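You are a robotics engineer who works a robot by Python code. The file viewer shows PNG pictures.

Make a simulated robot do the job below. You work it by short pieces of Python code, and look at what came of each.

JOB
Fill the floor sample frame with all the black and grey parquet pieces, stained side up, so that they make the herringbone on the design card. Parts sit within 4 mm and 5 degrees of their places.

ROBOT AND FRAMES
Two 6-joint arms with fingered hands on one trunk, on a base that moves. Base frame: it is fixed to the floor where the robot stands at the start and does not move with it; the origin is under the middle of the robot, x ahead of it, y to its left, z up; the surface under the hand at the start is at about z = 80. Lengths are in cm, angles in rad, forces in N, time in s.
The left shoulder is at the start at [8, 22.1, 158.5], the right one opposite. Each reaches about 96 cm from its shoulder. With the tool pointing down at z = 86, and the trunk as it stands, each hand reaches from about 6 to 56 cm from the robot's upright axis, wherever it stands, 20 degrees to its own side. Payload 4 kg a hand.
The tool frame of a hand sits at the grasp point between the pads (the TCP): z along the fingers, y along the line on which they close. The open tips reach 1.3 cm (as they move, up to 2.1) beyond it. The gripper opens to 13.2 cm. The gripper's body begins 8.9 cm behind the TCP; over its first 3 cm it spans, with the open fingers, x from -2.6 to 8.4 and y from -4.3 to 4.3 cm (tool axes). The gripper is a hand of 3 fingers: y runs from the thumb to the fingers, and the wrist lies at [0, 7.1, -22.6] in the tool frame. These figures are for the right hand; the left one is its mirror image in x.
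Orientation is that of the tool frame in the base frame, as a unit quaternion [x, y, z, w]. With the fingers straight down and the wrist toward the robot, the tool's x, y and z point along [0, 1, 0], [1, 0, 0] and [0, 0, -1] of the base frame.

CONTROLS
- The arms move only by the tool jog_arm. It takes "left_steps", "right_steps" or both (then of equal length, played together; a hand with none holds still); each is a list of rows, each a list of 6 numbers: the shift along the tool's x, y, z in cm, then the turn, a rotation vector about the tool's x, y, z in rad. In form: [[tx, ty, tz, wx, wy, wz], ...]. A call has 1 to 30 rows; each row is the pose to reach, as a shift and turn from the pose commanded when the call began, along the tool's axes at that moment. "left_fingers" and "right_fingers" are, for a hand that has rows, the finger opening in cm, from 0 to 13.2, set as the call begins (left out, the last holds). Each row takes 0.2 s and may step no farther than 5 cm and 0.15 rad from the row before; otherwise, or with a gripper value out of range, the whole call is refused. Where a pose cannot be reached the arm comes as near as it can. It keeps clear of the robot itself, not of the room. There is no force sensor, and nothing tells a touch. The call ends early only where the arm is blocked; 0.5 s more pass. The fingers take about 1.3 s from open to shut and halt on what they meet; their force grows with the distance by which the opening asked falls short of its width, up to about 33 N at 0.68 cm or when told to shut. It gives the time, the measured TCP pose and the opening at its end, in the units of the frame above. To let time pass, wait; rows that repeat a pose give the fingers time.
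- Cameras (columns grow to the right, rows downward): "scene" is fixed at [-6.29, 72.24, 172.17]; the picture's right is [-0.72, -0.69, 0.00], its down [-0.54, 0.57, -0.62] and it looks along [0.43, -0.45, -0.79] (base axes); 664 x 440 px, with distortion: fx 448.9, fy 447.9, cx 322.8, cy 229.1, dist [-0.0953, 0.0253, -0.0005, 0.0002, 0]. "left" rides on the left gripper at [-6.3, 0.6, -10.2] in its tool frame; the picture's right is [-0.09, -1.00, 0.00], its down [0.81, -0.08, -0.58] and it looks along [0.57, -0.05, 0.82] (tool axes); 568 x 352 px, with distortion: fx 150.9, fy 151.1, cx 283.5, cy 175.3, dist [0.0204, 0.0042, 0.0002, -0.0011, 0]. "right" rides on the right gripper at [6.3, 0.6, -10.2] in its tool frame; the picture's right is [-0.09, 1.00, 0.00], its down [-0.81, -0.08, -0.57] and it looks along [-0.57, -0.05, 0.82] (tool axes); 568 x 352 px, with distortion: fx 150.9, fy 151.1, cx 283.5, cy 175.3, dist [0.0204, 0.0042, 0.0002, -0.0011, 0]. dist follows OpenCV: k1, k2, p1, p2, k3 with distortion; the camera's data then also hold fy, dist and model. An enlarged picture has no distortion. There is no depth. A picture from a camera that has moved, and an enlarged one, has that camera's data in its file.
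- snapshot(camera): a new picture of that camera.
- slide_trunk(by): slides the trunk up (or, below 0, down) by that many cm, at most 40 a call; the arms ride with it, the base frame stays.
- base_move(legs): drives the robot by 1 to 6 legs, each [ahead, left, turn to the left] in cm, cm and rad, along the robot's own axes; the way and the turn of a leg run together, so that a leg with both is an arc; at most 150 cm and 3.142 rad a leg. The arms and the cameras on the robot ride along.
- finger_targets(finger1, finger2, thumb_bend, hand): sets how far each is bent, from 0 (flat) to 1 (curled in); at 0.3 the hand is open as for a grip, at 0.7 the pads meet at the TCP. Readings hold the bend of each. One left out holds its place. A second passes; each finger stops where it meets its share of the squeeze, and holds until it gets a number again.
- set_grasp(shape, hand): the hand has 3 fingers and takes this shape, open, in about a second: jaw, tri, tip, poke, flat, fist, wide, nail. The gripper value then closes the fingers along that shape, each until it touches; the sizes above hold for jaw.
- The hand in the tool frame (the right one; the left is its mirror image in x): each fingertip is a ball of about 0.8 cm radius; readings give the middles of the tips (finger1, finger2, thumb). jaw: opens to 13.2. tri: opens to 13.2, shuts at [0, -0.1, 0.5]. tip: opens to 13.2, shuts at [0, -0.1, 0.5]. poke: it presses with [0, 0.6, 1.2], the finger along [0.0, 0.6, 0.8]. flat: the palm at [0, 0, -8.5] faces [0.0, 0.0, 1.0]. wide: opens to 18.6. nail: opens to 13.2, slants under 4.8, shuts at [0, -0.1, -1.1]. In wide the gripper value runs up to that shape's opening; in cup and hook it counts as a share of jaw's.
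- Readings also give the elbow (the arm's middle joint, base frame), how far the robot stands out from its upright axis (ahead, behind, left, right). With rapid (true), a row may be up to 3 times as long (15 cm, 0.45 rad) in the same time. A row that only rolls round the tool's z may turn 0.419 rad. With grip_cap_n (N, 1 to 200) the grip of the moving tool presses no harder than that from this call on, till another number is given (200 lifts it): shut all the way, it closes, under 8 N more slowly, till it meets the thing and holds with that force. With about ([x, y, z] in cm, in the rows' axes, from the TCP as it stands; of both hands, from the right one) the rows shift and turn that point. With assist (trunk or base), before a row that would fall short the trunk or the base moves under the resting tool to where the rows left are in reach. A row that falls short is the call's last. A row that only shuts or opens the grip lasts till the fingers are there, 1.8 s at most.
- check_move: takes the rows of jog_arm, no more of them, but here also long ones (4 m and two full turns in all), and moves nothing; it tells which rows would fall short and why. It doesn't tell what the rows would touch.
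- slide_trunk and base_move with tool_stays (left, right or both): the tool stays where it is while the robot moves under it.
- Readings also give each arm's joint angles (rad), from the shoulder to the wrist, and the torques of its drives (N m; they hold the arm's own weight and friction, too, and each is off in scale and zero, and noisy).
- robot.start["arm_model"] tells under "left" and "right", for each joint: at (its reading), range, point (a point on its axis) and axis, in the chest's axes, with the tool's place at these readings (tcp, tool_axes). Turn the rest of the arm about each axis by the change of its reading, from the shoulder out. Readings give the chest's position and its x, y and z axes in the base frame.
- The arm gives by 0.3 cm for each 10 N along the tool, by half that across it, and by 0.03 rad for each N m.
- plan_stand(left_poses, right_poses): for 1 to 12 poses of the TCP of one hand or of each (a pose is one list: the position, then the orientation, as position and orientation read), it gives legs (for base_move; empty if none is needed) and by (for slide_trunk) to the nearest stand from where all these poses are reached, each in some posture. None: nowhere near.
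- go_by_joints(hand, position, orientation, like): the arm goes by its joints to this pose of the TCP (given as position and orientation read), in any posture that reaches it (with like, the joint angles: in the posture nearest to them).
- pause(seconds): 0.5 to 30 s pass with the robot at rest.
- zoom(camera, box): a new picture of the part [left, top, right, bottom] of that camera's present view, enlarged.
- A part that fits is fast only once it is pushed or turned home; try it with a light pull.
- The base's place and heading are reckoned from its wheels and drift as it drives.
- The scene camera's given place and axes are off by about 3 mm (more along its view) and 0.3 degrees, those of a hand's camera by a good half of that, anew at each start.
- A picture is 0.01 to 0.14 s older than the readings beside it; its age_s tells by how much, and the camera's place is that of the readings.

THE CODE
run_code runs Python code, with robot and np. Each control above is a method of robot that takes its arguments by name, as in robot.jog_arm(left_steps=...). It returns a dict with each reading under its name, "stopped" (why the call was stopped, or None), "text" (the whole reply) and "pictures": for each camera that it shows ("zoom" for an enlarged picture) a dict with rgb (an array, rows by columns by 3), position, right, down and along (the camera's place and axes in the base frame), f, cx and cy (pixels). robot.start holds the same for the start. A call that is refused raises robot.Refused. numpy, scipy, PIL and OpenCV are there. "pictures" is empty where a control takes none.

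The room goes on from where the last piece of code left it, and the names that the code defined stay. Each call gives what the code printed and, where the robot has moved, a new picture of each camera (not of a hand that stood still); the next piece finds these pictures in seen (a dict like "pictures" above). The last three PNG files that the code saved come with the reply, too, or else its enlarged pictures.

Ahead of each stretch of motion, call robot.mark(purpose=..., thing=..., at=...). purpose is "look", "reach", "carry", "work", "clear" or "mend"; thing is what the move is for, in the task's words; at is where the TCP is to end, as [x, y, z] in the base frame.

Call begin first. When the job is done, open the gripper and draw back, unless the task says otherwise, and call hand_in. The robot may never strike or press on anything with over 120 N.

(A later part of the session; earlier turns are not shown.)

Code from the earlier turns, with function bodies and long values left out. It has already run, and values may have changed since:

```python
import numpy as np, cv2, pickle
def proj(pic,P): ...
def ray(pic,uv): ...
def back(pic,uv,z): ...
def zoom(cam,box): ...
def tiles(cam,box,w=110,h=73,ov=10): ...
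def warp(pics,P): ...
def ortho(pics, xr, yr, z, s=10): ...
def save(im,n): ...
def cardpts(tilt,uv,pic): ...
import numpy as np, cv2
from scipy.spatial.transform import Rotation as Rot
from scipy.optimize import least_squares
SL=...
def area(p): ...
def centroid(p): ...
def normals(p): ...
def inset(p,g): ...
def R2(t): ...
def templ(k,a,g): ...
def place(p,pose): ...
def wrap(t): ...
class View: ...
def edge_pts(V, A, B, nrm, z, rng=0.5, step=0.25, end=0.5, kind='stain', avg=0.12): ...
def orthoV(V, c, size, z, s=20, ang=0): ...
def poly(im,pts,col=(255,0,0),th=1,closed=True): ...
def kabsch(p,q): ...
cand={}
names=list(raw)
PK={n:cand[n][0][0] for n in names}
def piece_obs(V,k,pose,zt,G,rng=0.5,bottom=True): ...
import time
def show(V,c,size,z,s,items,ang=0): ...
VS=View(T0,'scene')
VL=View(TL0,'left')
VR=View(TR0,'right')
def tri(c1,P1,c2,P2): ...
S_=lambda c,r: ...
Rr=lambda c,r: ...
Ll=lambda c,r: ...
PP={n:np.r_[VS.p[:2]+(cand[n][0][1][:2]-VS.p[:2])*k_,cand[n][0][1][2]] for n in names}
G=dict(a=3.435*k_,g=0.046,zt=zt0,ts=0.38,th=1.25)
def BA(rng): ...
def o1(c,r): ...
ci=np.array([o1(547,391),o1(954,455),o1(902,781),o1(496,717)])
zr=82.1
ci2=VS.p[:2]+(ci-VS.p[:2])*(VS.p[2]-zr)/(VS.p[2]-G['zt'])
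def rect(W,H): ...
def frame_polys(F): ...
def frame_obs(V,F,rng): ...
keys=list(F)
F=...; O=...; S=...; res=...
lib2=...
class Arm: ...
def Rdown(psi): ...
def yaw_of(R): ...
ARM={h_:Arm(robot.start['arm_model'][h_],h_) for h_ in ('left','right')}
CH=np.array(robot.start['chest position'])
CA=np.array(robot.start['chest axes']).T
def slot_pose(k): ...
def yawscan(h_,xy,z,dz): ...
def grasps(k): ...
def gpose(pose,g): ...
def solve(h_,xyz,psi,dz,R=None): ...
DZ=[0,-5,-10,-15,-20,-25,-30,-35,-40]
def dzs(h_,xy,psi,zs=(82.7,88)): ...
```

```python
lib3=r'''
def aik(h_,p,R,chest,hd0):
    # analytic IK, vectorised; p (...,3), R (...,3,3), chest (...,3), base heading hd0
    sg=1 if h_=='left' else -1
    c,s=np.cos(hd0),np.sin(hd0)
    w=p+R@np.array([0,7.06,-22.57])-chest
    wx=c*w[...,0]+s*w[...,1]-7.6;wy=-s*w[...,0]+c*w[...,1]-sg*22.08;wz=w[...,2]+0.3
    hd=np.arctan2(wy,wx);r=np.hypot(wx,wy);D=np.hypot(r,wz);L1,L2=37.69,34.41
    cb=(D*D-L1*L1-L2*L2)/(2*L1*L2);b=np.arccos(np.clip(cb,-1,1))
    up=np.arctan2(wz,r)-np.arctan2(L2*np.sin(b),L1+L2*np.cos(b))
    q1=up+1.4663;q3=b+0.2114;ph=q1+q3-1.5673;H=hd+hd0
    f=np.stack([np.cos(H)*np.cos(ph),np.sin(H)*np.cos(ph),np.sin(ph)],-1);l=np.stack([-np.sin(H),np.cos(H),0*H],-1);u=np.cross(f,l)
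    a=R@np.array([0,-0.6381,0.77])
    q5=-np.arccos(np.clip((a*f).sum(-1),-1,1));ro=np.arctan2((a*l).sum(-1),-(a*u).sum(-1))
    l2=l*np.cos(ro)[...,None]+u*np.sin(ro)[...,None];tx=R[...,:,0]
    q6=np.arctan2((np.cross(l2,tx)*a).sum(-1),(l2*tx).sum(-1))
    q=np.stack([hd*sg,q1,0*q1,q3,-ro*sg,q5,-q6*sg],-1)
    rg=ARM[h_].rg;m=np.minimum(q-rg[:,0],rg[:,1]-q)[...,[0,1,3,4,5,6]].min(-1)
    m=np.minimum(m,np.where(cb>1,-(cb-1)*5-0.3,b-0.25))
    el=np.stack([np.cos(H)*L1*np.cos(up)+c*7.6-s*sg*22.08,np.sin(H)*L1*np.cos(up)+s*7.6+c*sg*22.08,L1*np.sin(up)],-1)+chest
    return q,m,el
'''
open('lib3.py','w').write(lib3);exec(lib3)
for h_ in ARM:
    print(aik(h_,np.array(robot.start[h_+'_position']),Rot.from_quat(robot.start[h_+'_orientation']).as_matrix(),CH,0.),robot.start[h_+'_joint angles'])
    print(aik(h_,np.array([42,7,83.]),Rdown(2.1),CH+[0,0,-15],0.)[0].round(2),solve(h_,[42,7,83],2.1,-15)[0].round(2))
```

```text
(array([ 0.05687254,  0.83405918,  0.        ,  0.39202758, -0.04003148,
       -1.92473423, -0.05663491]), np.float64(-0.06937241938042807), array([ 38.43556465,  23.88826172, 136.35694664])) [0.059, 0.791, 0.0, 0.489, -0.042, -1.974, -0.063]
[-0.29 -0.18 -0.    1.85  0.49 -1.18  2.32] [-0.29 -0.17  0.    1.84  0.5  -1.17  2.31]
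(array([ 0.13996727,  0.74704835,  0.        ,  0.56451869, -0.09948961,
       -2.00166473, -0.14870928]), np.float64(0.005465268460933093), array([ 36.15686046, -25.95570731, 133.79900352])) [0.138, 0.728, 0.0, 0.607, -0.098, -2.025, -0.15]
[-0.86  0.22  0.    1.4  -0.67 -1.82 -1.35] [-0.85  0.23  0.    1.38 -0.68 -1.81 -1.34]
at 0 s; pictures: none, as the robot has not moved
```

```python
jobs=[]
for n in names:
    for k,pose,e in cand[n]:
        # refined pose of piece n in terms of slot k's template
        Pn=place(templ(PK[n],G['a'],G['g']),PP[n]);best=None
        for r in range(len(Pn)):
            po,er=kabsch(templ(k,G['a'],G['g']),np.roll(Pn,r,0))
            if er<0.01 and abs(wrap(po[2]-pose[2]))<0.3: best=po
        for gi,g in enumerate(grasps(k)):
            a_,pa=gpose(best,g);b_,pb_=gpose(slot_pose(k),g);jobs.append((n,k,gi,best,a_,pa,b_,pb_))
print(len(jobs))
JP=np.array([[np.r_[j[4],82.7],np.r_[j[4],88],np.r_[j[6],83.7],np.r_[j[6],88]] for j in jobs]);JR=np.array([[Rdown(j[5])]*2+[Rdown(j[7])]*2 for j in jobs])
DZ=np.arange(0,-41,-2.5)
def stand_eval(bx,by,bt,h_):
    ch=np.array([[bx+0.48,by+0.08,158.63+d] for d in DZ])
    q,m,el=aik(h_,JP[None],JR[None],ch[:,None,None,:],bt)
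    mp=m[...,:2].min(-1);ms=m[...,2:].min(-1)
    same=(np.sign(q[:,:,0,6])==np.sign(q[:,:,2,6]))
    return mp,ms,same,q
# per stand: for which pieces and slots is there a one-sector move (trunk free)
def summary(bx,by,bt,thr=0.1,verbose=False):
    ok={}
    for h_ in ('left','right'):
        mp,ms,same,q=stand_eval(bx,by,bt,h_)
        for j,J in enumerate(jobs):
            if mp[:,j].max()>thr and ms[:,j].max()>thr and same[np.argmax(mp[:,j]),j]:
                ok.setdefault((J[0],J[1]),[]).append((h_,j))
    return ok
from scipy.optimize import linear_sum_assignment as lsa
def cover(oks):
    C=np.ones((21,21))
    for ok in oks:
        for (n,k) in ok: C[names.index(n),k-1]=0
    r,c=lsa(C);return 21-int(C[r,c].sum()),[names[i] for i,j in zip(r,c) if C[i,j]]
SS={}
for bx in (-10,0,10):
    for by in range(-45,46,5):
        SS[(bx,by)]=summary(bx,by,0.);
    print(bx,[cover([SS[(bx,by)]])[0] for by in range(-45,46,5)])
print(cover([SS[(0,0)]]))
import itertools
rs=sorted([(cover([SS[a],SS[b]]),a,b) for a,b in itertools.combinations(SS,2)],key=lambda t:-t[0][0])
for r in rs[:25]:print(r)
```

```text
137
-10 [7, 9, 9, 10, 9, 9, 9, 9, 9, 11, 11, 8, 9, 8, 6, 6, 6, 5, 5]
0 [9, 11, 12, 13, 12, 11, 12, 12, 10, 12, 13, 14, 12, 10, 9, 8, 8, 7, 6]
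10 [10, 11, 13, 14, 14, 14, 13, 14, 14, 14, 14, 14, 15, 14, 13, 10, 10, 10, 11]
(12, ['L3', 'L4', 'R1', 'R4', 'R5', 'R7', 'R10', 'R11', 'R14'])
((16, ['L3', 'L4', 'R1', 'R7', 'R10']), (-10, -45), (10, 15))
((16, ['L3', 'L4', 'R1', 'R7', 'R10']), (-10, -40), (10, 15))
((16, ['L3', 'L4', 'R1', 'R7', 'R10']), (-10, -35), (10, 15))
((16, ['L3', 'L4', 'R1', 'R7', 'R10']), (-10, -30), (10, 15))
((16, ['L3', 'L4', 'R1', 'R7', 'R10']), (-10, -30), (10, 30))
((16, ['L3', 'L4', 'R1', 'R7', 'R10']), (-10, -30), (10, 35))
((16, ['L3', 'L4', 'R1', 'R7', 'R10']), (-10, -25), (10, 15))
((16, ['L3', 'L4', 'R1', 'R7', 'R10']), (-10, -20), (10, 15))
((16, ['L3', 'L4', 'R1', 'R7', 'R10']), (-10, -15), (10, 15))
((16, ['L3', 'L4', 'R1', 'R7', 'R10']), (-10, -10), (10, 15))
((16, ['L3', 'L4', 'R1', 'R7', 'R10']), (-10, -5), (10, 15))
((16, ['L3', 'L4', 'R1', 'R7', 'R10']), (-10, 0), (10, 15))
((16, ['L3', 'L4', 'R1', 'R7', 'R10']), (-10, 5), (10, 15))
((16, ['L3', 'L4', 'R1', 'R7', 'R10']), (0, -45), (10, 15))
((16, ['L3', 'L4', 'R1', 'R7', 'R10']), (0, -40), (10, 15))
((16, ['L3', 'L4', 'R1', 'R7', 'R10']), (0, -35), (10, -10))
((16, ['L3', 'L4', 'R1', 'R7', 'R10']), (0, -35), (10, 15))
((16, ['L3', 'L4', 'R1', 'R7', 'R10']), (0, -35), (10, 30))
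((16, ['L3', 'L4', 'R1', 'R7', 'R10']), (0, -35), (10, 35))
((16, ['L3', 'L4', 'R1', 'R7', 'R10']), (0, -30), (10, -10))
((16, ['L3', 'L4', 'R1', 'R7', 'R10']), (0, -30), (10, 15))
((16, ['L3', 'L4', 'R1', 'R7', 'R10']), (0, -30), (10, 30))
((16, ['L3', 'L4', 'R1', 'R7', 'R10']), (0, -30), (10, 35))
((16, ['L3', 'L4', 'R1', 'R7', 'R10']), (0, -25), (10, 15))
((16, ['L3', 'L4', 'R1', 'R7', 'R10']), (0, -25), (10, 30))
at 0 s; pictures: none, as the robot has not moved
```

```python
def summary2(bx,by,bt,thr=0.1,samez=False):
    ok={}
    for h_ in ('left','right'):
        mp,ms,same,q=stand_eval(bx,by,bt,h_)
        good=(np.minimum(mp,ms).max(0)>thr) if samez else ((mp.max(0)>thr)&(ms.max(0)>thr))
        for j in np.where(good)[0]: ok.setdefault((jobs[j][0],jobs[j][1]),[]).append((h_,j))
    return ok
SS={}
for thr in (0.1,0.05):
  print('thr',thr,list(range(-30,31,5)))
  for bx in (-5,0,5,10,15):
    for by in range(-30,31,5): SS[(bx,by,thr)]=summary2(bx,by,0.,thr)
    print(bx,[cover([SS[(bx,by,thr)]])[0] for by in range(-30,31,5)])
for key in [(0,0,0.1),(0,0,0.05),(10,10,0.1),(10,-10,0.1)]: print(key,cover([SS[key]]))
K_=[k for k in SS if k[2]==0.1]
rs=sorted([(cover([SS[a],SS[b]]),a,b) for a,b in itertools.combinations(K_,2)],key=lambda t:-t[0][0])
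for r in rs[:25]:print(r)
z=zoom('scene',[340,180,664,440]);save(z['rgb'],'o1.png')
```

```text
thr 0.1 [-30, -25, -20, -15, -10, -5, 0, 5, 10, 15, 20, 25, 30]
-5 [14, 14, 13, 15, 15, 14, 15, 17, 17, 15, 12, 11, 9]
0 [16, 17, 14, 17, 16, 15, 16, 18, 18, 17, 14, 12, 12]
5 [17, 20, 17, 17, 17, 18, 20, 17, 18, 17, 16, 15, 14]
10 [18, 20, 19, 17, 20, 19, 18, 18, 18, 18, 17, 18, 14]
15 [20, 18, 20, 20, 20, 20, 18, 18, 18, 19, 18, 18, 18]
thr 0.05 [-30, -25, -20, -15, -10, -5, 0, 5, 10, 15, 20, 25, 30]
-5 [14, 17, 14, 16, 17, 16, 17, 17, 17, 16, 14, 12, 10]
0 [17, 19, 15, 18, 18, 18, 19, 19, 19, 17, 17, 13, 12]
5 [17, 20, 19, 18, 19, 21, 20, 20, 20, 20, 18, 16, 14]
10 [19, 20, 21, 20, 20, 21, 20, 19, 18, 19, 17, 19, 16]
15 [20, 20, 20, 20, 20, 20, 19, 19, 19, 19, 18, 18, 18]
(0, 0, 0.1) (16, ['L3', 'R4', 'R5', 'R14', 'R15'])
(0, 0, 0.05) (19, ['R4', 'R5'])
(10, 10, 0.1) (18, ['L3', 'R5', 'R12'])
(10, -10, 0.1) (20, ['L3'])
((21, []), (-5, -30, 0.1), (5, 0, 0.1))
((21, []), (-5, -25, 0.1), (5, 0, 0.1))
((21, []), (-5, -20, 0.1), (5, 0, 0.1))
((21, []), (-5, -15, 0.1), (5, 0, 0.1))
((21, []), (-5, -10, 0.1), (5, 0, 0.1))
((21, []), (0, -30, 0.1), (5, 0, 0.1))
((21, []), (0, -25, 0.1), (5, 0, 0.1))
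((21, []), (0, -20, 0.1), (5, 0, 0.1))
((21, []), (0, -15, 0.1), (5, 0, 0.1))
((21, []), (0, -10, 0.1), (5, 0, 0.1))
((21, []), (5, -30, 0.1), (5, 0, 0.1))
((21, []), (5, -25, 0.1), (5, 0, 0.1))
((21, []), (5, -20, 0.1), (5, 0, 0.1))
((21, []), (5, -15, 0.1), (5, 0, 0.1))
((21, []), (5, -10, 0.1), (5, 0, 0.1))
((21, []), (5, 0, 0.1), (5, 20, 0.1))
((21, []), (5, 0, 0.1), (5, 25, 0.1))
((21, []), (5, 0, 0.1), (5, 30, 0.1))
((21, []), (5, 0, 0.1), (10, -30, 0.1))
((21, []), (5, 0, 0.1), (10, -25, 0.1))
((21, []), (5, 0, 0.1), (10, -20, 0.1))
((21, []), (5, 0, 0.1), (10, -15, 0.1))
((21, []), (5, 0, 0.1), (10, -10, 0.1))
((21, []), (5, 0, 0.1), (10, 15, 0.1))
((21, []), (5, 0, 0.1), (10, 20, 0.1))
at 0 s; pictures: o1.png
```

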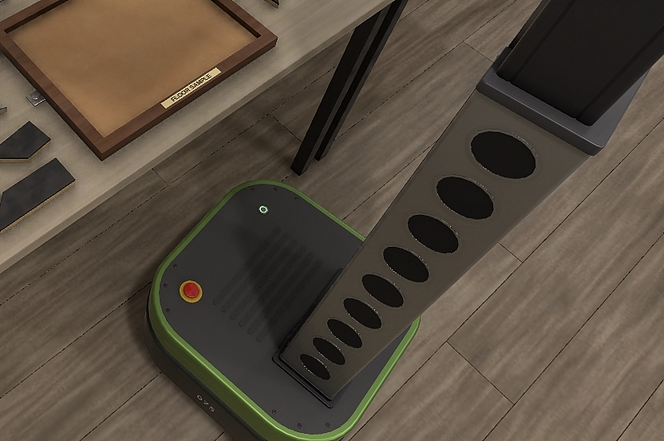

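```python
import random,math
stands=[(bx,by) for bx in (0,4,8,12,16) for by in range(-32,25,4)]
TB={}
THR=0.09
for s_ in stands:
    for h_ in ('left','right'):
        mp,ms,same,q=stand_eval(s_[0],s_[1],0.,h_)
        for j in range(len(jobs)):
            a_=sum(1<<i for i in range(len(DZ)) if mp[i,j]>THR and DZ[i]>=-32.5);b_=sum(1<<i for i in range(len(DZ)) if ms[i,j]>THR and DZ[i]>=-32.5)
            if a_ and b_: TB[(s_,h_,j)]=(a_,b_,float(q[np.argmax(mp[:,j]),j,0,6]),float(q[np.argmax(ms[:,j]),j,2,6]),min(mp[:,j].max(),ms[:,j].max()))
JO={}
for j,J in enumerate(jobs): JO.setdefault((J[0],J[1]),[]).extend([('left',j),('right',j)])
order=[1,2,3,4,5,6,7,8,9,10,11,12,13,14,15,16,17,18,19,20,21]
JD=[(tuple(J[4]),tuple(J[6])) for J in jobs]
def cost(asg,st,verbose=False):
    c=0;last={'left':((62,26),0.),'right':((61,-30),0.)};ps=(0,0);mask=1;lh=None;top=0
    for i,k in enumerate(order):
        n,h_,j=asg[k];s_=st[i]
        if s_!=ps: c+=7+math.dist(s_,ps)/10;ps=s_
        t=TB.get((s_,h_,j))
        if t is None: c+=60;continue
        a_,b_=JD[j];lp,lq=last[h_]
        if (h_=='left' and a_[1]<-15) or (h_=='right' and a_[1]>10): c+=30
        c+=max(math.dist(lp,a_)/20,abs(t[2]-lq)/0.9)+max(math.dist(a_,b_)/20,abs(t[3]-t[2])/0.9)+1.0*(lq*t[2]<0)+2.5*(t[2]*t[3]<0)+10*max(0,0.2-t[4])
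        if lh and lh!=h_: c+=2
        lh=h_;last[h_]=(b_,t[3])
        for m in t[:2]:
            if mask&m: mask&=m
            else:
                c+=2.5;mask=m
        if verbose:
            f=lambda m:''.join('#' if m>>i&1 else '.' for i in range(14))
            print(k,n,h_,j,s_,f(t[0]),f(t[1]),round(t[2],2),round(t[3],2),'m',round(t[4],2),'yaw',round(np.degrees(wrap(jobs[j][5]))),round(np.degrees(wrap(jobs[j][7]))))
    return c
groups={}
for n in names: groups.setdefault(tuple(sorted({c[0] for c in cand[n]})),[]).append(n)
def anneal(seed,it=60000):
    rd=random.Random(seed);asg={}
    for ks,ns in groups.items():
        ns=ns[:];rd.shuffle(ns)
        for k,n in zip(ks,ns): asg[k]=(n,)+rd.choice(JO[(n,k)])
    st=[rd.choice(stands)]*21;c=cost(asg,st);best=(c,dict(asg),st[:]);gs=[ks for ks in groups if len(ks)>1]
    for t in range(it):
        T=12*(0.2/12)**(t/it);a2=dict(asg);s2=st;u=rd.random()
        def pick(n,k,s_):
            o=[x for x in JO[(n,k)] if (s_,)+x in TB];return (n,)+rd.choice(o or JO[(n,k)])
        if u<0.35: k=rd.choice(order);a2[k]=pick(asg[k][0],k,st[order.index(k)])
        elif u<0.65:
            k1,k2=rd.sample(rd.choice(gs),2);a2[k1]=pick(asg[k2][0],k1,st[order.index(k1)]);a2[k2]=pick(asg[k1][0],k2,st[order.index(k2)])
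        else:
            i=rd.randrange(21);s2=st[:]
            if u<0.8:
                i0=i1=i
                while i0>0 and st[i0-1]==st[i]:i0-=1
                while i1<20 and st[i1+1]==st[i]:i1+=1
                ns=rd.choice([s for s in stands if math.dist(s,st[i])<9])
            else:
                i0,i1=sorted((i,rd.randrange(21)));ns=rd.choice(stands) if u<0.87 else rd.choice([st[max(i0-1,0)],st[min(i1+1,20)]])
            for i in range(i0,i1+1):
                s2[i]=ns;k=order[i]
                if (ns,)+a2[k][1:] not in TB: a2[k]=pick(a2[k][0],k,ns)
        c2=cost(a2,s2)
        if c2<c or rd.random()<math.exp((c-c2)/T):
            asg,st,c=a2,s2,c2
            if c<best[0]:best=(c,dict(asg),st[:])
    return best
t=time.time();res_=[]
while time.time()-t<50: res_.append(anneal(len(res_)))
res_.sort(key=lambda r:r[0]);print([(round(r[0]),sorted(set(r[2]))) for r in res_])
for r in res_[:2]: print(cost(r[1],r[2],True))
```

```text
[(176, [(8, 0), (12, -16), (16, 8)]), (176, [(8, 0), (12, -16), (16, 8)]), (176, [(8, 0), (12, -16), (16, 8)]), (176, [(8, 0), (12, -16), (16, 8)]), (177, [(8, 0), (12, -16), (16, 8)]), (177, [(8, 0), (16, -28), (16, 12)]), (177, [(8, 0), (16, -16), (16, 16)]), (178, [(8, 0), (12, 12), (16, -16)]), (178, [(8, 0), (16, -28), (16, 12)]), (179, [(8, 0), (12, 8), (16, -16)]), (223, [(16, -28), (16, 12)]), (223, [(16, -16), (16, 4)]), (228, [(16, -16), (16, 4)])]
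1 L3 left 22 (8, 0) #............. #............. -0.64 0.53 m 0.11 yaw -26 36
2 L6 left 38 (8, 0) ###########... ############## 1.56 -1.98 m 0.74 yaw 171 -144
3 R10 right 113 (8, 0) ##............ ############## 0.8 -2.48 m 0.19 yaw -102 -144
4 R15 right 134 (16, 8) ###........... ############## -0.81 -2.11 m 0.24 yaw -9 -144
5 L2 left 12 (16, 8) ############## #######....... -2.06 -0.97 m 0.41 yaw -101 -144
6 R14 right 129 (16, 8) ###........... ######........ -0.6 1.16 m 0.23 yaw 42 -9
7 R3 left 59 (16, 8) ..############ ########...... -2.35 -2.67 m 0.26 yaw 162 126
8 R4 right 63 (16, 8) ###########... ###########... 2.64 1.49 m 0.27 yaw 177 -54
9 R6 right 85 (16, 8) .############# #########..... 2.37 1.36 m 0.54 yaw 171 -54
10 R1 right 47 (16, 8) ..############ ########...... -2.3 1.25 m 0.49 yaw 155 -54
11 R7 right 91 (12, -16) ########...... ..############ 1.2 -1.82 m 0.5 yaw -90 171
12 R11 right 119 (12, -16) #############. ############## -2.24 -2.57 m 0.34 yaw -173 -144
13 L5 left 32 (12, -16) .....##....... ############.. -1.04 -1.72 m 0.17 yaw 2 -144
14 R2 right 54 (12, -16) .....######### ############## -2.24 -2.28 m 0.62 yaw 171 -144
15 L1 left 11 (12, -16) ....##........ ########...... -0.97 -1.36 m 0.18 yaw -28 -144
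16 R5 right 77 (12, -16) .############# ############## -2.56 -1.95 m 0.36 yaw 166 -144
17 R13 right 128 (12, -16) #########..... ######........ 2.21 1.17 m 0.42 yaw -124 -9
18 R8 right 99 (12, -16) ##............ ##............ 0.74 -0.77 m 0.16 yaw -72 126
19 L4 left 24 (12, -16) ##............ #########..... -0.77 2.31 m 0.17 yaw -1 126
20 R9 right 111 (12, -16) #########..... #####......... -2.71 -1.02 m 0.23 yaw 176 126
21 R12 right 126 (12, -16) ######........ #########..... 1.04 1.29 m 0.38 yaw -76 -54
176.3585418979605
1 L3 left 22 (8, 0) #............. #............. -0.64 0.53 m 0.11 yaw -26 36
2 L6 left 38 (8, 0) ###########... ############## 1.56 -1.98 m 0.74 yaw 171 -144
3 R10 right 113 (8, 0) ##............ ############## 0.8 -2.48 m 0.19 yaw -102 -144
4 R15 right 134 (16, 8) ###........... ############## -0.81 -2.11 m 0.24 yaw -9 -144
5 L2 left 12 (16, 8) ############## #######....... -2.06 -0.97 m 0.41 yaw -101 -144
6 R14 right 129 (16, 8) ###........... ######........ -0.6 1.16 m 0.23 yaw 42 -9
7 R3 left 59 (16, 8) ..############ ########...... -2.35 -2.67 m 0.26 yaw 162 126
8 R4 right 63 (16, 8) ###########... ###########... 2.64 1.49 m 0.27 yaw 177 -54
9 R6 right 85 (16, 8) .############# #########..... 2.37 1.36 m 0.54 yaw 171 -54
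10 R1 right 47 (16, 8) ..############ ########...... -2.3 1.25 m 0.49 yaw 155 -54
11 R7 right 91 (12, -16) ########...... ..############ 1.2 -1.82 m 0.5 yaw -90 171
12 R11 right 119 (12, -16) #############. ############## -2.24 -2.57 m 0.34 yaw -173 -144
13 L5 left 32 (12, -16) .....##....... ############.. -1.04 -1.72 m 0.17 yaw 2 -144
14 R2 right 54 (12, -16) .....######### ############## -2.24 -2.28 m 0.62 yaw 171 -144
15 L1 left 11 (12, -16) ....##........ ########...... -0.97 -1.36 m 0.18 yaw -28 -144
16 R5 right 77 (12, -16) .############# ############## -2.56 -1.95 m 0.36 yaw 166 -144
17 R13 right 128 (12, -16) #########..... ######........ 2.21 1.17 m 0.42 yaw -124 -9
18 R8 right 99 (12, -16) ##............ ##............ 0.74 -0.77 m 0.16 yaw -72 126
19 L4 left 24 (12, -16) ##............ #########..... -0.77 2.31 m 0.17 yaw -1 126
20 R9 right 111 (12, -16) #########..... #####......... -2.71 -1.02 m 0.23 yaw 176 126
21 R12 right 126 (12, -16) ######........ #########..... 1.04 1.29 m 0.38 yaw -76 -54
176.3585418979605
at 0 s; pictures: none, as the robot has not moved
```

```python
print(back(robot.start['pictures']['scene'],[[462,285],[471,280],[528,176],[190,400],[243,440]],0.).round(1))
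def tool(r,h_): return np.array(r[h_+'_position']),Rot.from_quat(r[h_+'_orientation']).as_matrix()
def sphere_outline(V,c,rad):
    d=c-V.p;L=np.linalg.norm(d);d=d/L;e1=np.cross(d,[0.3,0.5,0.1]);e1/=np.linalg.norm(e1);e2=np.cross(d,e1);t=np.linspace(0,2*np.pi,60)
    return c-d*rad*rad/L+rad*np.sqrt(1-rad*rad/L/L)*(np.cos(t)[:,None]*e1+np.sin(t)[:,None]*e2)
def lookat(V,c,size,npx=400):
    d=c-V.p;d/=np.linalg.norm(d);e1=V.R[:,0]-d*(V.R[:,0]@d);e1/=np.linalg.norm(e1);e2=np.cross(d,e1)
    t=(np.arange(npx)-npx/2)*size/npx;P=c+t[None,:,None]*e1+t[:,None,None]*e2
    im=np.ascontiguousarray(np.clip(V.sample(P)[0],0,255).astype(np.uint8))
    def px(X):
        X=np.asarray(X);r=X-V.p;Y=V.p+r*(((c-V.p)@d)/(r@d))[...,None]-c;return np.stack([Y@e1,Y@e2],-1)*npx/size+npx/2
    return im,px
ims=[]
for h_,V in (('left',VL),('right',VR)):
    p,R=tool(robot.start,h_);row=[]
    print(h_,'cam in tool',R.T@(V.p0-p),R.T@(V.p-p))
    for tp in robot.start[h_+'_fingertips']:
        c=p+R@np.array(tp);im,px=lookat(V,c,4.0);poly(im,px(sphere_outline(V,c,0.8)));row.append(im)
    ims.append(np.hstack(row))
save(np.vstack(ims),'o1.png')
TW=tiles('right',[330,0,500,170],w=95,h=59);VW=View(TW);VW.set(VR.c)
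im,px=orthoV(VW,(80,-35),(20,36),G['zt']-1.3,30,ang=F['t']+np.pi/2);save(im,'o2.png')
im,px=orthoV(VS,(80,-20),(24,50),G['zt']-1.3,25,ang=F['t']+np.pi/2);save(im,'o3.png')
```

```text
[[  20.   -45.8    0. ]
 [  18.4  -50.8    0. ]
 [  31.2 -130.8    0. ]
 [  66.5   69.4    0. ]
 [  40.9   64.7    0. ]]
left cam in tool [ -6.19545214   0.42635642 -10.29067505] [ -6.21856997   0.54552496 -10.3535798 ]
right cam in tool [  6.3754809    0.6854809  -10.27000775] [  6.42372109   0.64573005 -10.21974182]
at 0 s; pictures: o1.png, o2.png, o3.png
```

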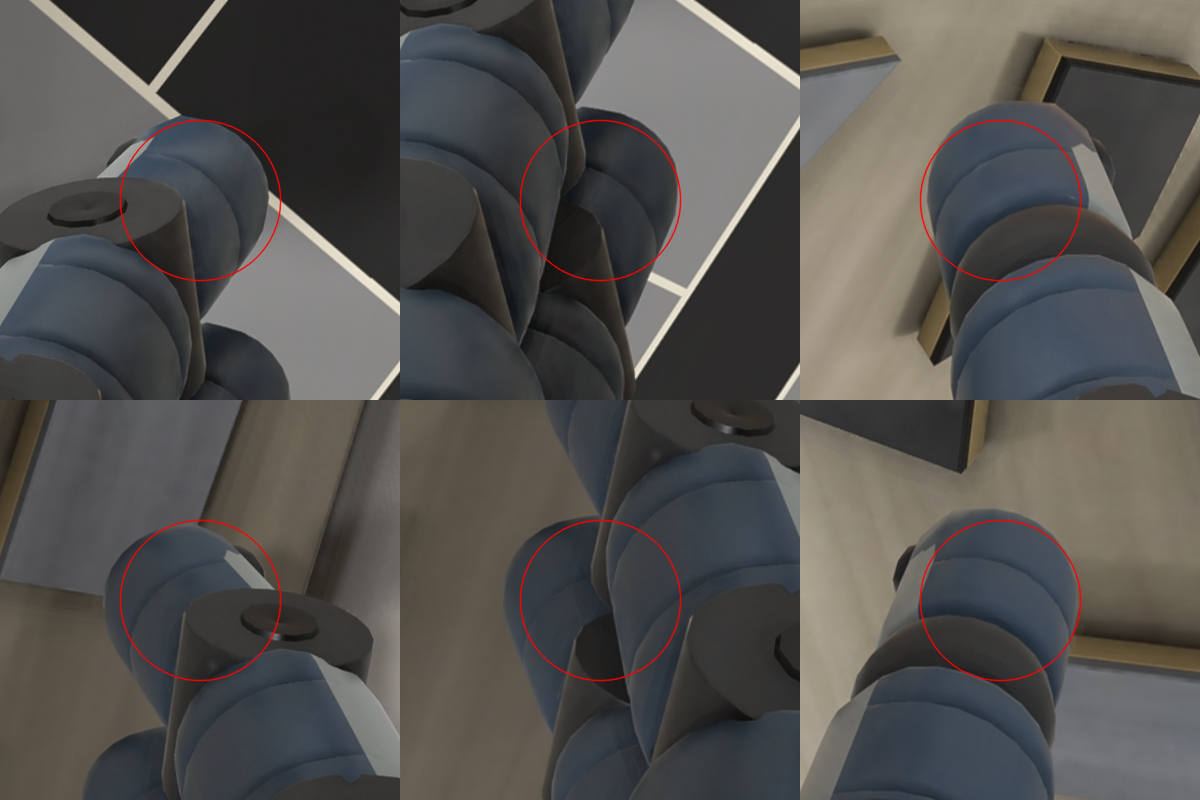

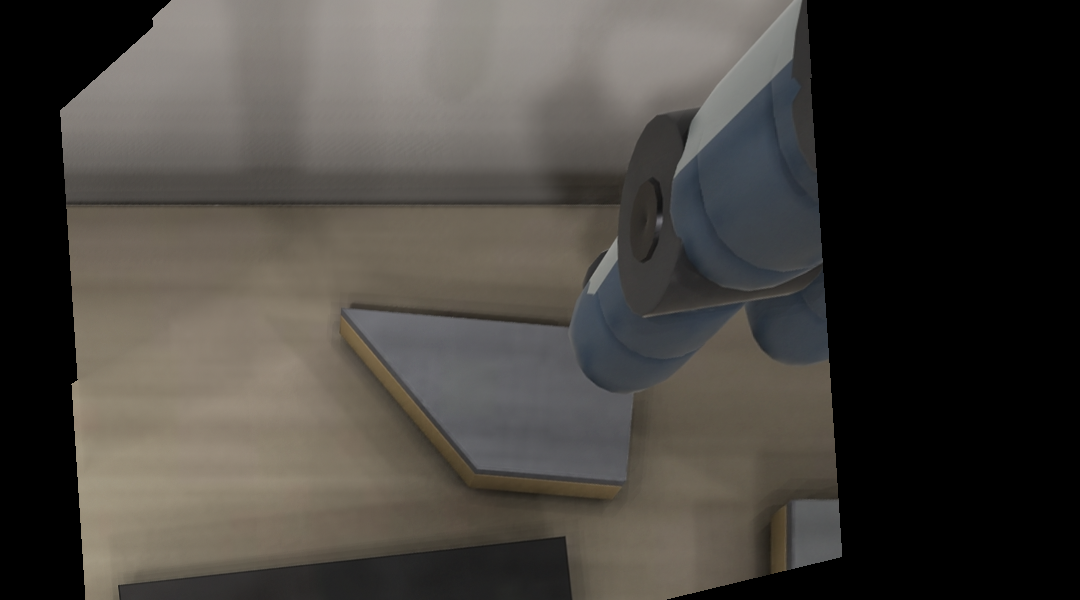

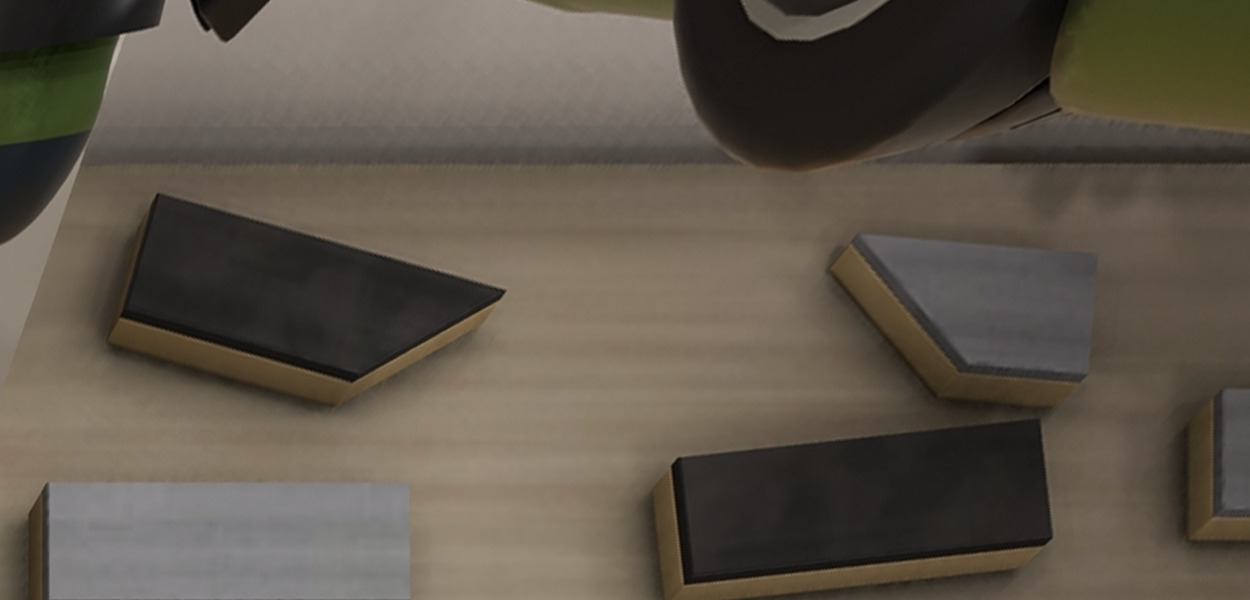

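```python
for zb in (15,25): print(zb,back(robot.start['pictures']['scene'],[[437,292],[368,370],[400,310],[533,370],[372,390]],zb).round(1).tolist())
stands=[(bx,by) for bx in (0,4,8,11,14) for by in range(-14,21,2)]
TB={}
for s_ in stands:
    for h_ in ('left','right'):
        mp,ms,same,q=stand_eval(s_[0],s_[1],0.,h_)
        for j in range(len(jobs)):
            a_=sum(1<<i for i in range(len(DZ)) if mp[i,j]>THR and DZ[i]>=-32.5);b_=sum(1<<i for i in range(len(DZ)) if ms[i,j]>THR and DZ[i]>=-32.5)
            if a_ and b_: TB[(s_,h_,j)]=(a_,b_,float(q[np.argmax(mp[:,j]),j,0,6]),float(q[np.argmax(ms[:,j]),j,2,6]),min(mp[:,j].max(),ms[:,j].max()))
t=time.time();res_=[]
while time.time()-t<50: res_.append(anneal(len(res_)+100))
res_.sort(key=lambda r:r[0]);print([(round(r[0]),sorted(set(r[2]))) for r in res_])
for r in res_[:1]: print(cost(r[1],r[2],True))
```

```text
15 [[23.3, -25.7, 15.0], [22.6, 18.3, 15.0], [29.3, -8.9, 15.0], [-21.9, -22.7, 15.0], [16.9, 23.0, 15.0]]
25 [[21.4, -19.4, 25.0], [20.8, 21.8, 25.0], [27.0, -3.7, 25.0], [-20.9, -16.7, 25.0], [15.4, 26.1, 25.0]]
[(178, [(8, 2), (14, -14), (14, 12)]), (178, [(8, 2), (14, -14), (14, 12)]), (178, [(8, 2), (14, -14), (14, 12)]), (178, [(8, 2), (14, -14), (14, 12)]), (178, [(8, 2), (14, -14), (14, 12)]), (178, [(8, 2), (14, -14), (14, 12)]), (178, [(8, 2), (14, -14), (14, 12)]), (178, [(8, 2), (14, -14), (14, 12)]), (178, [(8, 0), (14, -14), (14, 12)]), (182, [(11, 2), (14, -14), (14, 8)]), (183, [(8, 2), (11, 6), (14, -14)]), (184, [(8, 0), (14, -14), (14, 4)]), (185, [(8, 0), (14, -14), (14, 8)]), (187, [(8, 2), (11, 12), (14, -12)])]
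1 L3 left 22 (8, 2) #............. #............. -0.6 0.56 m 0.1 yaw -26 36
2 L6 left 38 (14, 12) ########...... ############.. 1.45 -1.55 m 0.42 yaw 171 -144
3 R10 right 113 (14, 12) #............. ############## 0.53 -2.53 m 0.13 yaw -102 -144
4 R15 right 134 (14, 12) ###........... ############## -0.83 -2.23 m 0.21 yaw -9 -144
5 L2 left 12 (14, 12) ############## ######........ -2.0 -1.05 m 0.41 yaw -101 -144
6 R14 right 129 (14, 12) #####......... #####......... -0.84 1.06 m 0.32 yaw 42 -9
7 R3 left 59 (14, 12) ...########### ########...... -2.38 -2.74 m 0.21 yaw 162 126
8 R4 right 63 (14, 12) ############## ##########.... 2.47 1.36 m 0.36 yaw 177 -54
9 R6 right 85 (14, 12) ...########### ########...... 2.39 1.25 m 0.49 yaw 171 -54
10 R1 right 47 (14, 12) ...########### ######........ -2.37 1.16 m 0.42 yaw 155 -54
11 R7 right 91 (14, -14) #######....... .############# 1.17 -1.79 m 0.46 yaw -90 171
12 R11 right 119 (14, -14) ###########... ############## -2.25 -2.58 m 0.34 yaw -173 -144
13 L5 left 32 (14, -14) ...###........ ############.. -1.05 -1.62 m 0.2 yaw 2 -144
14 R2 right 54 (14, -14) ....########## ############## -2.2 -2.25 m 0.65 yaw 171 -144
15 L1 left 11 (14, -14) ...##......... ########...... -0.94 -1.2 m 0.19 yaw -28 -144
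16 R5 right 77 (14, -14) .############# ############## -2.58 -1.9 m 0.33 yaw 166 -144
17 R13 right 128 (14, -14) ########...... #######....... 2.07 1.2 m 0.44 yaw -124 -9
18 R8 right 99 (14, -14) #............. #............. 0.69 -0.74 m 0.13 yaw -72 126
19 L4 left 24 (14, -14) ##............ #########..... -0.78 2.57 m 0.16 yaw -1 126
20 R9 right 111 (14, -14) ##............ ####.......... -2.84 -1.02 m 0.11 yaw 176 126
21 R12 right 126 (14, -14) #####......... #########..... 0.95 1.3 m 0.33 yaw -76 -54
177.5738870242193
at 0 s; pictures: none, as the robot has not moved
```

```python
import copy
PLAN=res_[0];ASG=dict(PLAN[1])
t=time.time();_=zoom('left',[100,100,195,159]);print('zoom',time.time()-t)
lib4=r'''
TH=1.3;TS=0.39;BV=0.045;ZT=80.272;ZF=81.18;ZR=82.48
def H(p,R): M=np.eye(4);M[:3,:3]=R;M[:3,3]=p;return M
def inv(M): return H(-M[:3,:3].T@M[:3,3],M[:3,:3].T)
def Rz(t): return Rot.from_rotvec([0,0,t]).as_matrix()
def H2(pose,z): return H([pose[0],pose[1],z],Rz(pose[2]))
def pose2(M): return np.array([M[0,3],M[1,3],np.arctan2(M[1,0]-M[0,1],M[0,0]+M[1,1])])
def dH(x): return H(x[:3],Rot.from_rotvec(x[3:]).as_matrix())
def logH(M): return np.r_[M[:3,3],Rot.from_matrix(M[:3,:3]).as_rotvec()]
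def app(M,P): return np.asarray(P)@M[:3,:3].T+M[:3,3]
def TCPr(r,h_): return H(r[h_+'_position'],Rot.from_quat(r[h_+'_orientation']).as_matrix())
def smooth(s): return s*s*(3-2*s)
def resample(Ms,dp=4.0,dr=0.135,ease=True):
    # rows along a dense path, with a soft start and end
    c=[0]
    for A,B in zip(Ms[:-1],Ms[1:]):
        d=logH(inv(A)@B);c.append(c[-1]+max(np.linalg.norm(d[:3])/dp,np.linalg.norm(d[3:])/dr)+1e-9)
    c=np.array(c);n=int(np.ceil(c[-1]+(1.2 if ease and c[-1]>0.6 else 0)));n=max(n,1)
    v=np.ones(n)
    if ease and n>=3: v[0]=0.5;v[-1]=0.3
    s=np.cumsum(v)/v.sum()*c[-1];out=[]
    for x in s:
        i=min(np.searchsorted(c,x,side='right')-1,len(Ms)-2);f=(x-c[i])/(c[i+1]-c[i])
        out.append(Ms[i]@dH(logH(inv(Ms[i])@Ms[i+1])*min(f,1)))
    return out
def bez(P,s):
    P=[np.asarray(p,float) for p in P]
    while len(P)>1: P=[a*(1-s)+b*s for a,b in zip(P[:-1],P[1:])]
    return P[0]
def arch(h_,A,B,chest,hd0,zc,up=2.5,down=2.5,need=0.1,via=None,verbose=True):
    # dense path from A to B (reading frame): straight up, over at height zc, straight down; wrist never passes its seam
    pa,pb=A[:3,3],B[:3,3]
    qa=aik(h_,pa,A[:3,:3],chest,hd0)[0];qb=aik(h_,pb,B[:3,:3],chest,hd0)[0];sg=1 if h_=='left' else -1
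    ya,yb=yaw_of(A),yaw_of(B);ha,hb=qa[0]*sg+hd0,qb[0]*sg+hd0
    ra,rb=wrap(ya-ha),wrap(yb-hb);dy=(hb-ha)+(rb-ra)
    Ea=Rot.from_matrix(Rdown(ya).T@A[:3,:3]).as_rotvec();Eb=Rot.from_matrix(Rdown(yb).T@B[:3,:3]).as_rotvec()
    a1=pa+[0,0,up];b1=pb+[0,0,down];S=np.linspace(0,1,61);best=None
    za=max(zc,a1[2]);zb=max(zc,b1[2])
    for amp in np.arange(0,0.8,0.04):
        Ms=[A]
        for s in S:
            e=smooth(s);xy=bez([a1[:2],b1[:2]] if via is None else [a1[:2],via,b1[:2]],e)
            z0=a1[2]+(b1[2]-a1[2])*e;z=z0+(max(zc,z0)-z0)*min(1,np.sin(np.pi*s)*1.0)**0.8
            g=0.5*s+0.5*e;y=ya+dy*g;hh=ha+(hb-ha)*e
            al=amp*np.sin(np.pi*g)**1.0*(0.5+0.5*np.cos(ra+(rb-ra)*g))
            R=Rot.from_rotvec(np.array([np.sin(hh),-np.cos(hh),0])*al).as_matrix()@Rdown(y)@Rot.from_rotvec(Ea*(1-g)+Eb*g).as_matrix()
            Ms.append(H(np.r_[xy,z],R))
        Ms.append(B);M=np.array(Ms);q,m,el=aik(h_,M[:,:3,3],M[:,:3,:3],chest,hd0)
        mm=m[3:-3].min()
        if best is None or mm>best[0]+1e-3: best=(mm,amp,Ms,q,m,el)
        if mm>=min(need,m[:3].min()-0.01,m[-3:].min()-0.01): best=(mm,amp,Ms,q,m,el);break
    mm,amp,Ms,q,m,el=best
    if verbose: print(h_,'turn %.0f deg, tilt %.2f, margins %.2f %.2f %.2f, q7 %.2f>%.2f, elbow z>%.0f'%(np.degrees(dy),amp,m[0],mm,m[-1],q[0,6],q[-1,6],el[:,2].min()))
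    return Ms
HP=np.array([[0,5,0.5,1.0],[0,-5,0.5,1.0],[0,5,-4,1.6],[0,-5,-4,1.6],[0,0,-11,4.6],[6.5,0.6,-12,3.0],[0,3,-17,5],[0,7.1,-22.6,8.0]])
def obstacles(h_,Ms):
    # least clearance of the hand to the card and to the wall (world frame)
    P=HP[:,:3]*[1 if h_=='right' else -1,1,1];X=np.array([app(M,P) for M in Ms]);r=HP[:,3]
    ub=np.array([np.cos(F['t']),np.sin(F['t']),0]);hb=np.cross([0,0,1],ub)
    wall=((np.array([86.3,0.,0])-X)@hb-r).min()
    v=hb*np.cos(1.018)+np.array([0,0,1])*np.sin(1.018);n=np.cross(ub,v);d=X-np.array([70.9,55.2,80.3])
    a=d@ub;b=d@v;card=(np.sqrt((a-np.clip(a,0,42.5))**2+(b-np.clip(b,0,32))**2+(d@n)**2)-r).min()
    return round(float(card),1),round(float(wall),1)
def rows_of(M0,Ms): return [logH(inv(M0)@M).tolist() for M in Ms]
'''
open('lib4.py','w').write(lib4);exec(lib4)
pickle.dump(dict(G=G,F=F,PP=PP,PK=PK,jobs=jobs,ASG=ASG,cS=VS.c,cL=VL.c,cR=VR.c),open('state.pkl','wb'))
last=robot.start
off=np.array([8,2,0.])
J=jobs[ASG[1][2]];BL=H(np.r_[J[4],89.0]-off,Rdown(J[5]))
J=jobs[ASG[3][2]];BR=H(np.r_[J[4],97.0]-np.array([14,12,0]),Rdown(J[5]))
pL=arch('left',TCPr(last,'left'),BL,CH,0.,90,up=0.01,down=0.01);pR=arch('right',TCPr(last,'right'),BR,CH,0.,90,up=0.01,down=0.01)
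print(obstacles('left',pL),obstacles('right',pR),BL[:3,3],BR[:3,3])
rl=resample(pL);rr=resample(pR);print(len(rl),len(rr))
n=max(len(rl),len(rr));rl=resample(pL,dp=4.0*len(rl)/n,dr=0.135*len(rl)/n);rl=(rl+[rl[-1]]*n)[:n-1]+[rl[-1]];rr=(rr+[rr[-1]]*n)[:n]
print(robot.check_move(left_steps=rows_of(TCPr(last,'left'),rl),right_steps=rows_of(TCPr(last,'right'),rr))['text'])
```

```text
zoom 0.4512486457824707
left turn -26 deg, tilt 0.00, margins -0.07 -0.07 0.07, q7 -0.06>-0.69, elbow z>122
right turn -102 deg, tilt 0.20, margins 0.01 -0.15 -0.14, q7 -0.15>0.76, elbow z>122
(7.5, 12.7) (36.4, 5.3) [42.10508355 33.48195081 89.        ] [ 27.76780556 -57.16169594  97.        ]
8 15
left hand would fall short: row 2, 3, 4, 5, 6, 7, 8, 9, 10, 11, 12, 13, 14, 15 (row 2: joint 5 at its end (1 is at the shoulder); short by 0.9 cm and 0.017 rad; another posture of the arm reaches the last pose; with assist the robot looks for a place from which the rows are in reach)
right hand would fall short: row 1, 2, 3, 4, 5, 6, 7, 8, 9, 10, 11, 12, 13, 14, 15 (row 1: joint 5 at its end (1 is at the shoulder); short by 0.4 cm and 0.052 rad; no clear posture reaches the last pose from here; it does with the base -10.0 cm ahead and 0.0 to the left; it does with the tool turned by [-0.227, -0.14, 0.0] rad about the base axes; with assist the robot looks for a place from which the rows are in reach)
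left fingertips at the last pose, as now bent (base frame): [[48.1, 29.2, 88.7], [49.1, 31.4, 88.7], [35.2, 36.8, 88.7]]
right fingertips at the last pose, as now bent (base frame): [[27.3, -64.5, 96.5], [24.9, -64.0, 96.5], [29.1, -49.7, 96.6]]
at 0 s; pictures: scene, 128_zoom.png
```

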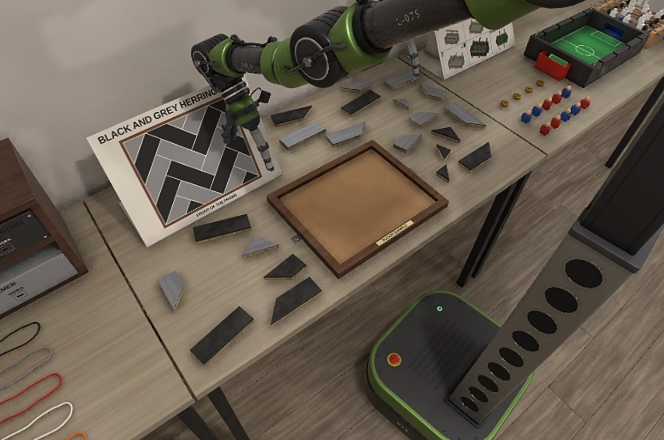

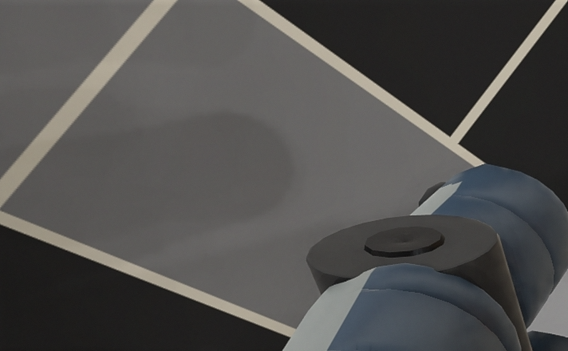

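```python
M0=TCPr(last,'left')
def chk(h_,Ms,M0=None):
    M0=TCPr(last,h_) if M0 is None else M0
    r=robot.check_move(**{h_+'_steps':rows_of(M0,Ms)});return r
for xyz,yaw in [((42.1,33.5,82.5),-26),((42.1,33.5,85),-26),((42.1,33.5,87),-26),((42.1,33.5,89),-26),((42.1,33.5,92),-26),((42.1,33.5,95),-26),((47.5,18.3,83.5),36),((47.5,18.3,82.5),20),((50,18.3,83.5),36),((52,18.3,83.5),36)]:
    B=H(xyz,Rdown(np.radians(yaw)));q,m,el=aik('left',B[:3,3],B[:3,:3],CH,0.)
    mid=H([45,28,90],Rot.from_rotvec([0,-0.3,0]).as_matrix()@Rdown(np.radians(yaw)))
    r=chk('left',[mid,B]);print(xyz,yaw,q.round(2),round(float(m),3),r['text'].split('\n')[0][:200])
print({k:v for k,v in r.items() if k not in('pictures','text')})
```

```text
(42.1, 33.5, 82.5) -26 [ 0.2   0.21  0.    0.94 -0.4  -1.72 -0.6 ] 0.286 left hand would fall short: row 1, 2 (row 1: joint 5 at its end (1 is at the shoulder); short by 18.0 cm and 0.506 rad; another posture of the arm reaches the last pose; with assist the robot looks fo
(42.1, 33.5, 85) -26 [ 0.2   0.16  0.    1.08 -0.41 -1.81 -0.64] 0.197 left hand would fall short: row 1, 2 (row 1: joint 5 at its end (1 is at the shoulder); short by 18.0 cm and 0.506 rad; another posture of the arm reaches the last pose; with assist the robot looks fo
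(42.1, 33.5, 87) -26 [ 0.2   0.14  0.    1.18 -0.42 -1.87 -0.67] 0.133 left hand would fall short: row 1, 2 (row 1: joint 5 at its end (1 is at the shoulder); short by 18.0 cm and 0.506 rad; another posture of the arm reaches the last pose; with assist the robot looks fo
(42.1, 33.5, 89) -26 [ 0.2   0.12  0.    1.27 -0.43 -1.94 -0.7 ] 0.072 left hand would fall short: row 1, 2 (row 1: joint 5 at its end (1 is at the shoulder); short by 18.0 cm and 0.506 rad; another posture of the arm reaches the last pose; with assist the robot looks fo
(42.1, 33.5, 92) -26 [ 0.2   0.1   0.    1.38 -0.45 -2.02 -0.74] -0.014 left hand would fall short: row 1, 2 (row 1: joint 5 at its end (1 is at the shoulder); short by 18.0 cm and 0.506 rad; no clear posture reaches the last pose from here; it does with the base 10.0 cm 
(42.1, 33.5, 95) -26 [ 0.2   0.08  0.    1.49 -0.47 -2.1  -0.79] -0.096 left hand would fall short: row 1, 2 (row 1: joint 5 at its end (1 is at the shoulder); short by 18.0 cm and 0.506 rad; no clear posture reaches the last pose from here; it does with the base -7.1 cm 
(47.5, 18.3, 83.5) 36 [ 0.01  0.33  0.    0.8   0.38 -1.71  0.56] 0.297 left hand would fall short: row 1, 2 (row 1: joint 5 at its end (1 is at the shoulder); short by 18.0 cm and 0.646 rad; another posture of the arm reaches the last pose; with assist the robot looks fo
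(47.5, 18.3, 82.5) 20 [-0.03  0.4   0.    0.64  0.24 -1.7   0.33] 0.182 left hand would fall short: row 1, 2 (row 1: joint 5 at its end (1 is at the shoulder); short by 18.1 cm and 0.436 rad; another posture of the arm reaches the last pose; with assist the robot looks fo
(50, 18.3, 83.5) 36 [ 0.01  0.45  0.    0.61  0.38 -1.64  0.53] 0.144 left hand would fall short: row 1, 2 (row 1: joint 5 at its end (1 is at the shoulder); short by 18.0 cm and 0.646 rad; another posture of the arm reaches the last pose; with assist the robot looks fo
(52, 18.3, 83.5) 36 [ 0.01  0.63  0.    0.27  0.38 -1.5   0.48] -0.195 left hand would fall short: row 1, 2 (row 1: joint 5 at its end (1 is at the shoulder); short by 18.0 cm and 0.646 rad; another posture of the arm reaches the last pose; with assist the robot looks fo
{'stopped': None, 'left hand would fall short': 'row 1, 2 (row 1: joint 5 at its end (1 is at the shoulder); short by 18.0 cm and 0.646 rad; another posture of the arm reaches the last pose; with assist the robot looks for a place from which the rows are in reach)', 'left fingertips at the last pose, as now bent (base frame)': [[58.5, 21.7, 83.2], [57.1, 23.7, 83.2], [45.8, 13.9, 83.3]]}
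at 0 s; pictures: scene
```

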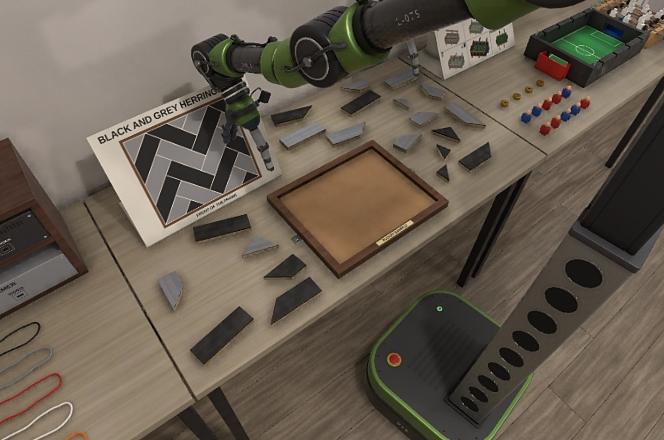

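```python
def chest_of(r): return H(r['chest position'],np.array(r['chest axes']).T)
def fkW(h_,q,r):
    p,R,_,_=ARM[h_].fk(q);return chest_of(r)@H(p,R)
def jpath(h_,r,B,n=40,bend=0.):
    # joint-space path from the present pose to B
    A=TCPr(r,h_);qa=np.array(r[h_+'_joint angles']);C=chest_of(r);Bc=inv(C)@B
    q0=aik(h_,B[:3,3],B[:3,:3],C[:3,3],r['robot x, y, heading'][2])[0];qb,ok=ARM[h_].ik(Bc[:3,3],Bc[:3,:3],q0)
    E=logH(inv(fkW(h_,qa,r))@A);Ms=[]
    for s in np.linspace(0,1,n):
        q=qa+(qb-qa)*s;q[5]+=bend*np.sin(np.pi*s)
        Ms.append(fkW(h_,q,r)@dH(E*(1-s)))
    return Ms,qb
for xyz,yaw in [((42.1,33.5,82.5),-26),((42.1,33.5,87),-26),((42.1,33.5,88),-26),((42.1,33.5,89),-26),((42.1,33.5,90),-26),((42.1,33.5,91),-26),((47.5,18.3,83.5),36),((50,18.3,83.5),36),((51,18.3,83.5),36)]:
    B=H(xyz,Rdown(np.radians(yaw)));Ms,qb=jpath('left',last,B,bend=0.15)
    r=chk('left',resample(Ms));print(xyz,yaw,qb.round(2),r.get('left hand would fall short'))
```

```text
(42.1, 33.5, 82.5) -26 [ 0.2   0.22  0.    0.91 -0.41 -1.71 -0.59] None
(42.1, 33.5, 87) -26 [ 0.2   0.15  0.    1.16 -0.42 -1.87 -0.66] None
(42.1, 33.5, 88) -26 [ 0.2   0.14  0.    1.2  -0.43 -1.9  -0.68] None
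(42.1, 33.5, 89) -26 [ 0.2   0.13  0.    1.25 -0.43 -1.93 -0.69] None
(42.1, 33.5, 90) -26 [ 0.2   0.12  0.    1.29 -0.44 -1.96 -0.71] None
(42.1, 33.5, 91) -26 [ 0.2   0.11  0.    1.33 -0.44 -1.99 -0.72] None
(47.5, 18.3, 83.5) 36 [ 0.01  0.35  0.    0.76  0.39 -1.7   0.55] None
(50, 18.3, 83.5) 36 [ 0.01  0.48  0.    0.55  0.38 -1.62  0.52] None
(51, 18.3, 83.5) 36 [ 0.01  0.55  0.    0.41  0.38 -1.56  0.5 ] None
at 0 s; pictures: scene
```

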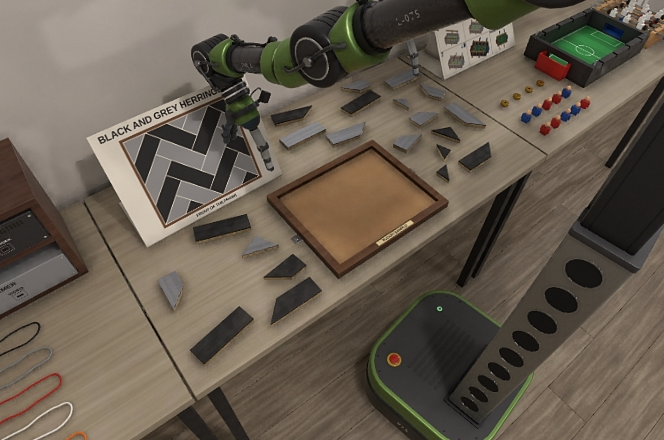

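```python
JP=np.array([[np.r_[j[4],82.5],np.r_[j[4],85],np.r_[j[6],84.3],np.r_[j[6],86]] for j in jobs])
THR=0.08
stands=[(0,0)]+[(bx,by) for bx in (4,6,8,10,12,14) for by in range(-14,17,2)]
TB={}
for s_ in stands:
    for h_ in ('left','right'):
        mp,ms,same,q=stand_eval(s_[0],s_[1],0.,h_)
        for j in range(len(jobs)):
            a_=sum(1<<i for i in range(len(DZ)) if mp[i,j]>THR and DZ[i]>=-32.5);b_=sum(1<<i for i in range(len(DZ)) if ms[i,j]>THR and DZ[i]>=-32.5)
            if a_ and b_: TB[(s_,h_,j)]=(a_,b_,float(q[np.argmax(mp[:,j]),j,0,6]),float(q[np.argmax(ms[:,j]),j,2,6]),min(mp[:,j].max(),ms[:,j].max()))
t=time.time();res_=[]
while time.time()-t<55: res_.append(anneal(len(res_)+200))
res_.sort(key=lambda r:r[0]);print([(round(r[0]),sorted(set(r[2]))) for r in res_])
for r in res_[:1]: print(cost(r[1],r[2],True))
```

```text
[(162, [(4, -14), (14, 10)]), (162, [(4, -14), (14, 10)]), (162, [(4, -14), (14, 10)]), (163, [(12, -14), (14, 4)]), (163, [(12, -14), (14, 4)]), (163, [(12, -14), (14, 4)]), (163, [(12, -14), (14, 6)]), (163, [(12, -12), (14, 4)]), (164, [(10, 6), (14, 10)]), (165, [(12, 6), (12, 8), (14, 12)]), (165, [(4, -12), (14, 10)]), (165, [(14, -14), (14, 8)]), (166, [(10, -14), (10, 10)]), (173, [(8, 14), (12, 8)])]
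1 L3 left 22 (14, 10) #............. ###........... -0.44 0.78 m 0.09 yaw -26 36
2 L6 left 37 (14, 10) ##............ ###........... -0.47 0.84 m 0.17 yaw -9 36
3 R10 right 113 (14, 10) ##............ ############## 0.56 -2.49 m 0.22 yaw -102 -144
4 R15 right 134 (14, 10) ####.......... ############## -0.79 -2.22 m 0.28 yaw -9 -144
5 R8 right 92 (14, 10) ############## ############## -2.4 -2.03 m 0.46 yaw 108 -144
6 R14 right 129 (14, 10) #####......... ######........ -0.73 1.1 m 0.33 yaw 42 -9
7 R3 right 60 (14, 10) #............. #############. 0.25 1.57 m 0.12 yaw -18 -54
8 R4 right 63 (14, 10) ############## ###########... 2.55 1.42 m 0.38 yaw 177 -54
9 R6 right 85 (14, 10) ...########### #########..... 2.38 1.31 m 0.55 yaw 171 -54
10 R1 right 47 (14, 10) ...########### ########...... -2.37 1.21 m 0.5 yaw 155 -54
11 R7 right 91 (14, 10) .###.......... ############## 0.8 -2.01 m 0.22 yaw -90 171
12 R9 right 105 (14, 10) ############## ############.. 2.09 2.69 m 0.29 yaw 176 -144
13 L1 left 6 (14, 10) ############## ########...... 2.06 1.19 m 0.54 yaw 152 36
14 R2 left 54 (14, 10) ...########### #######....... -2.49 -1.15 m 0.46 yaw 171 -144
15 L5 left 36 (14, 10) ###........... #####......... -0.75 -1.03 m 0.22 yaw 2 -144
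16 L2 left 16 (14, 10) ############## ####.......... -2.04 -0.92 m 0.29 yaw -101 -144
17 R13 right 128 (14, 10) ######........ ###........... 0.94 0.6 m 0.24 yaw -124 -9
18 R5 right 79 (14, 10) ..##.......... ######........ 2.84 0.86 m 0.11 yaw 166 -54
19 L4 left 24 (4, -14) ##............ #############. -0.6 2.28 m 0.23 yaw -1 126
20 R11 right 124 (4, -14) #............. ##########.... 0.21 1.32 m 0.13 yaw 7 -54
21 R12 right 126 (4, -14) ######........ #########..... 1.03 1.28 m 0.4 yaw -76 -54
162.1222891286523
at 0 s; pictures: none, as the robot has not moved
```

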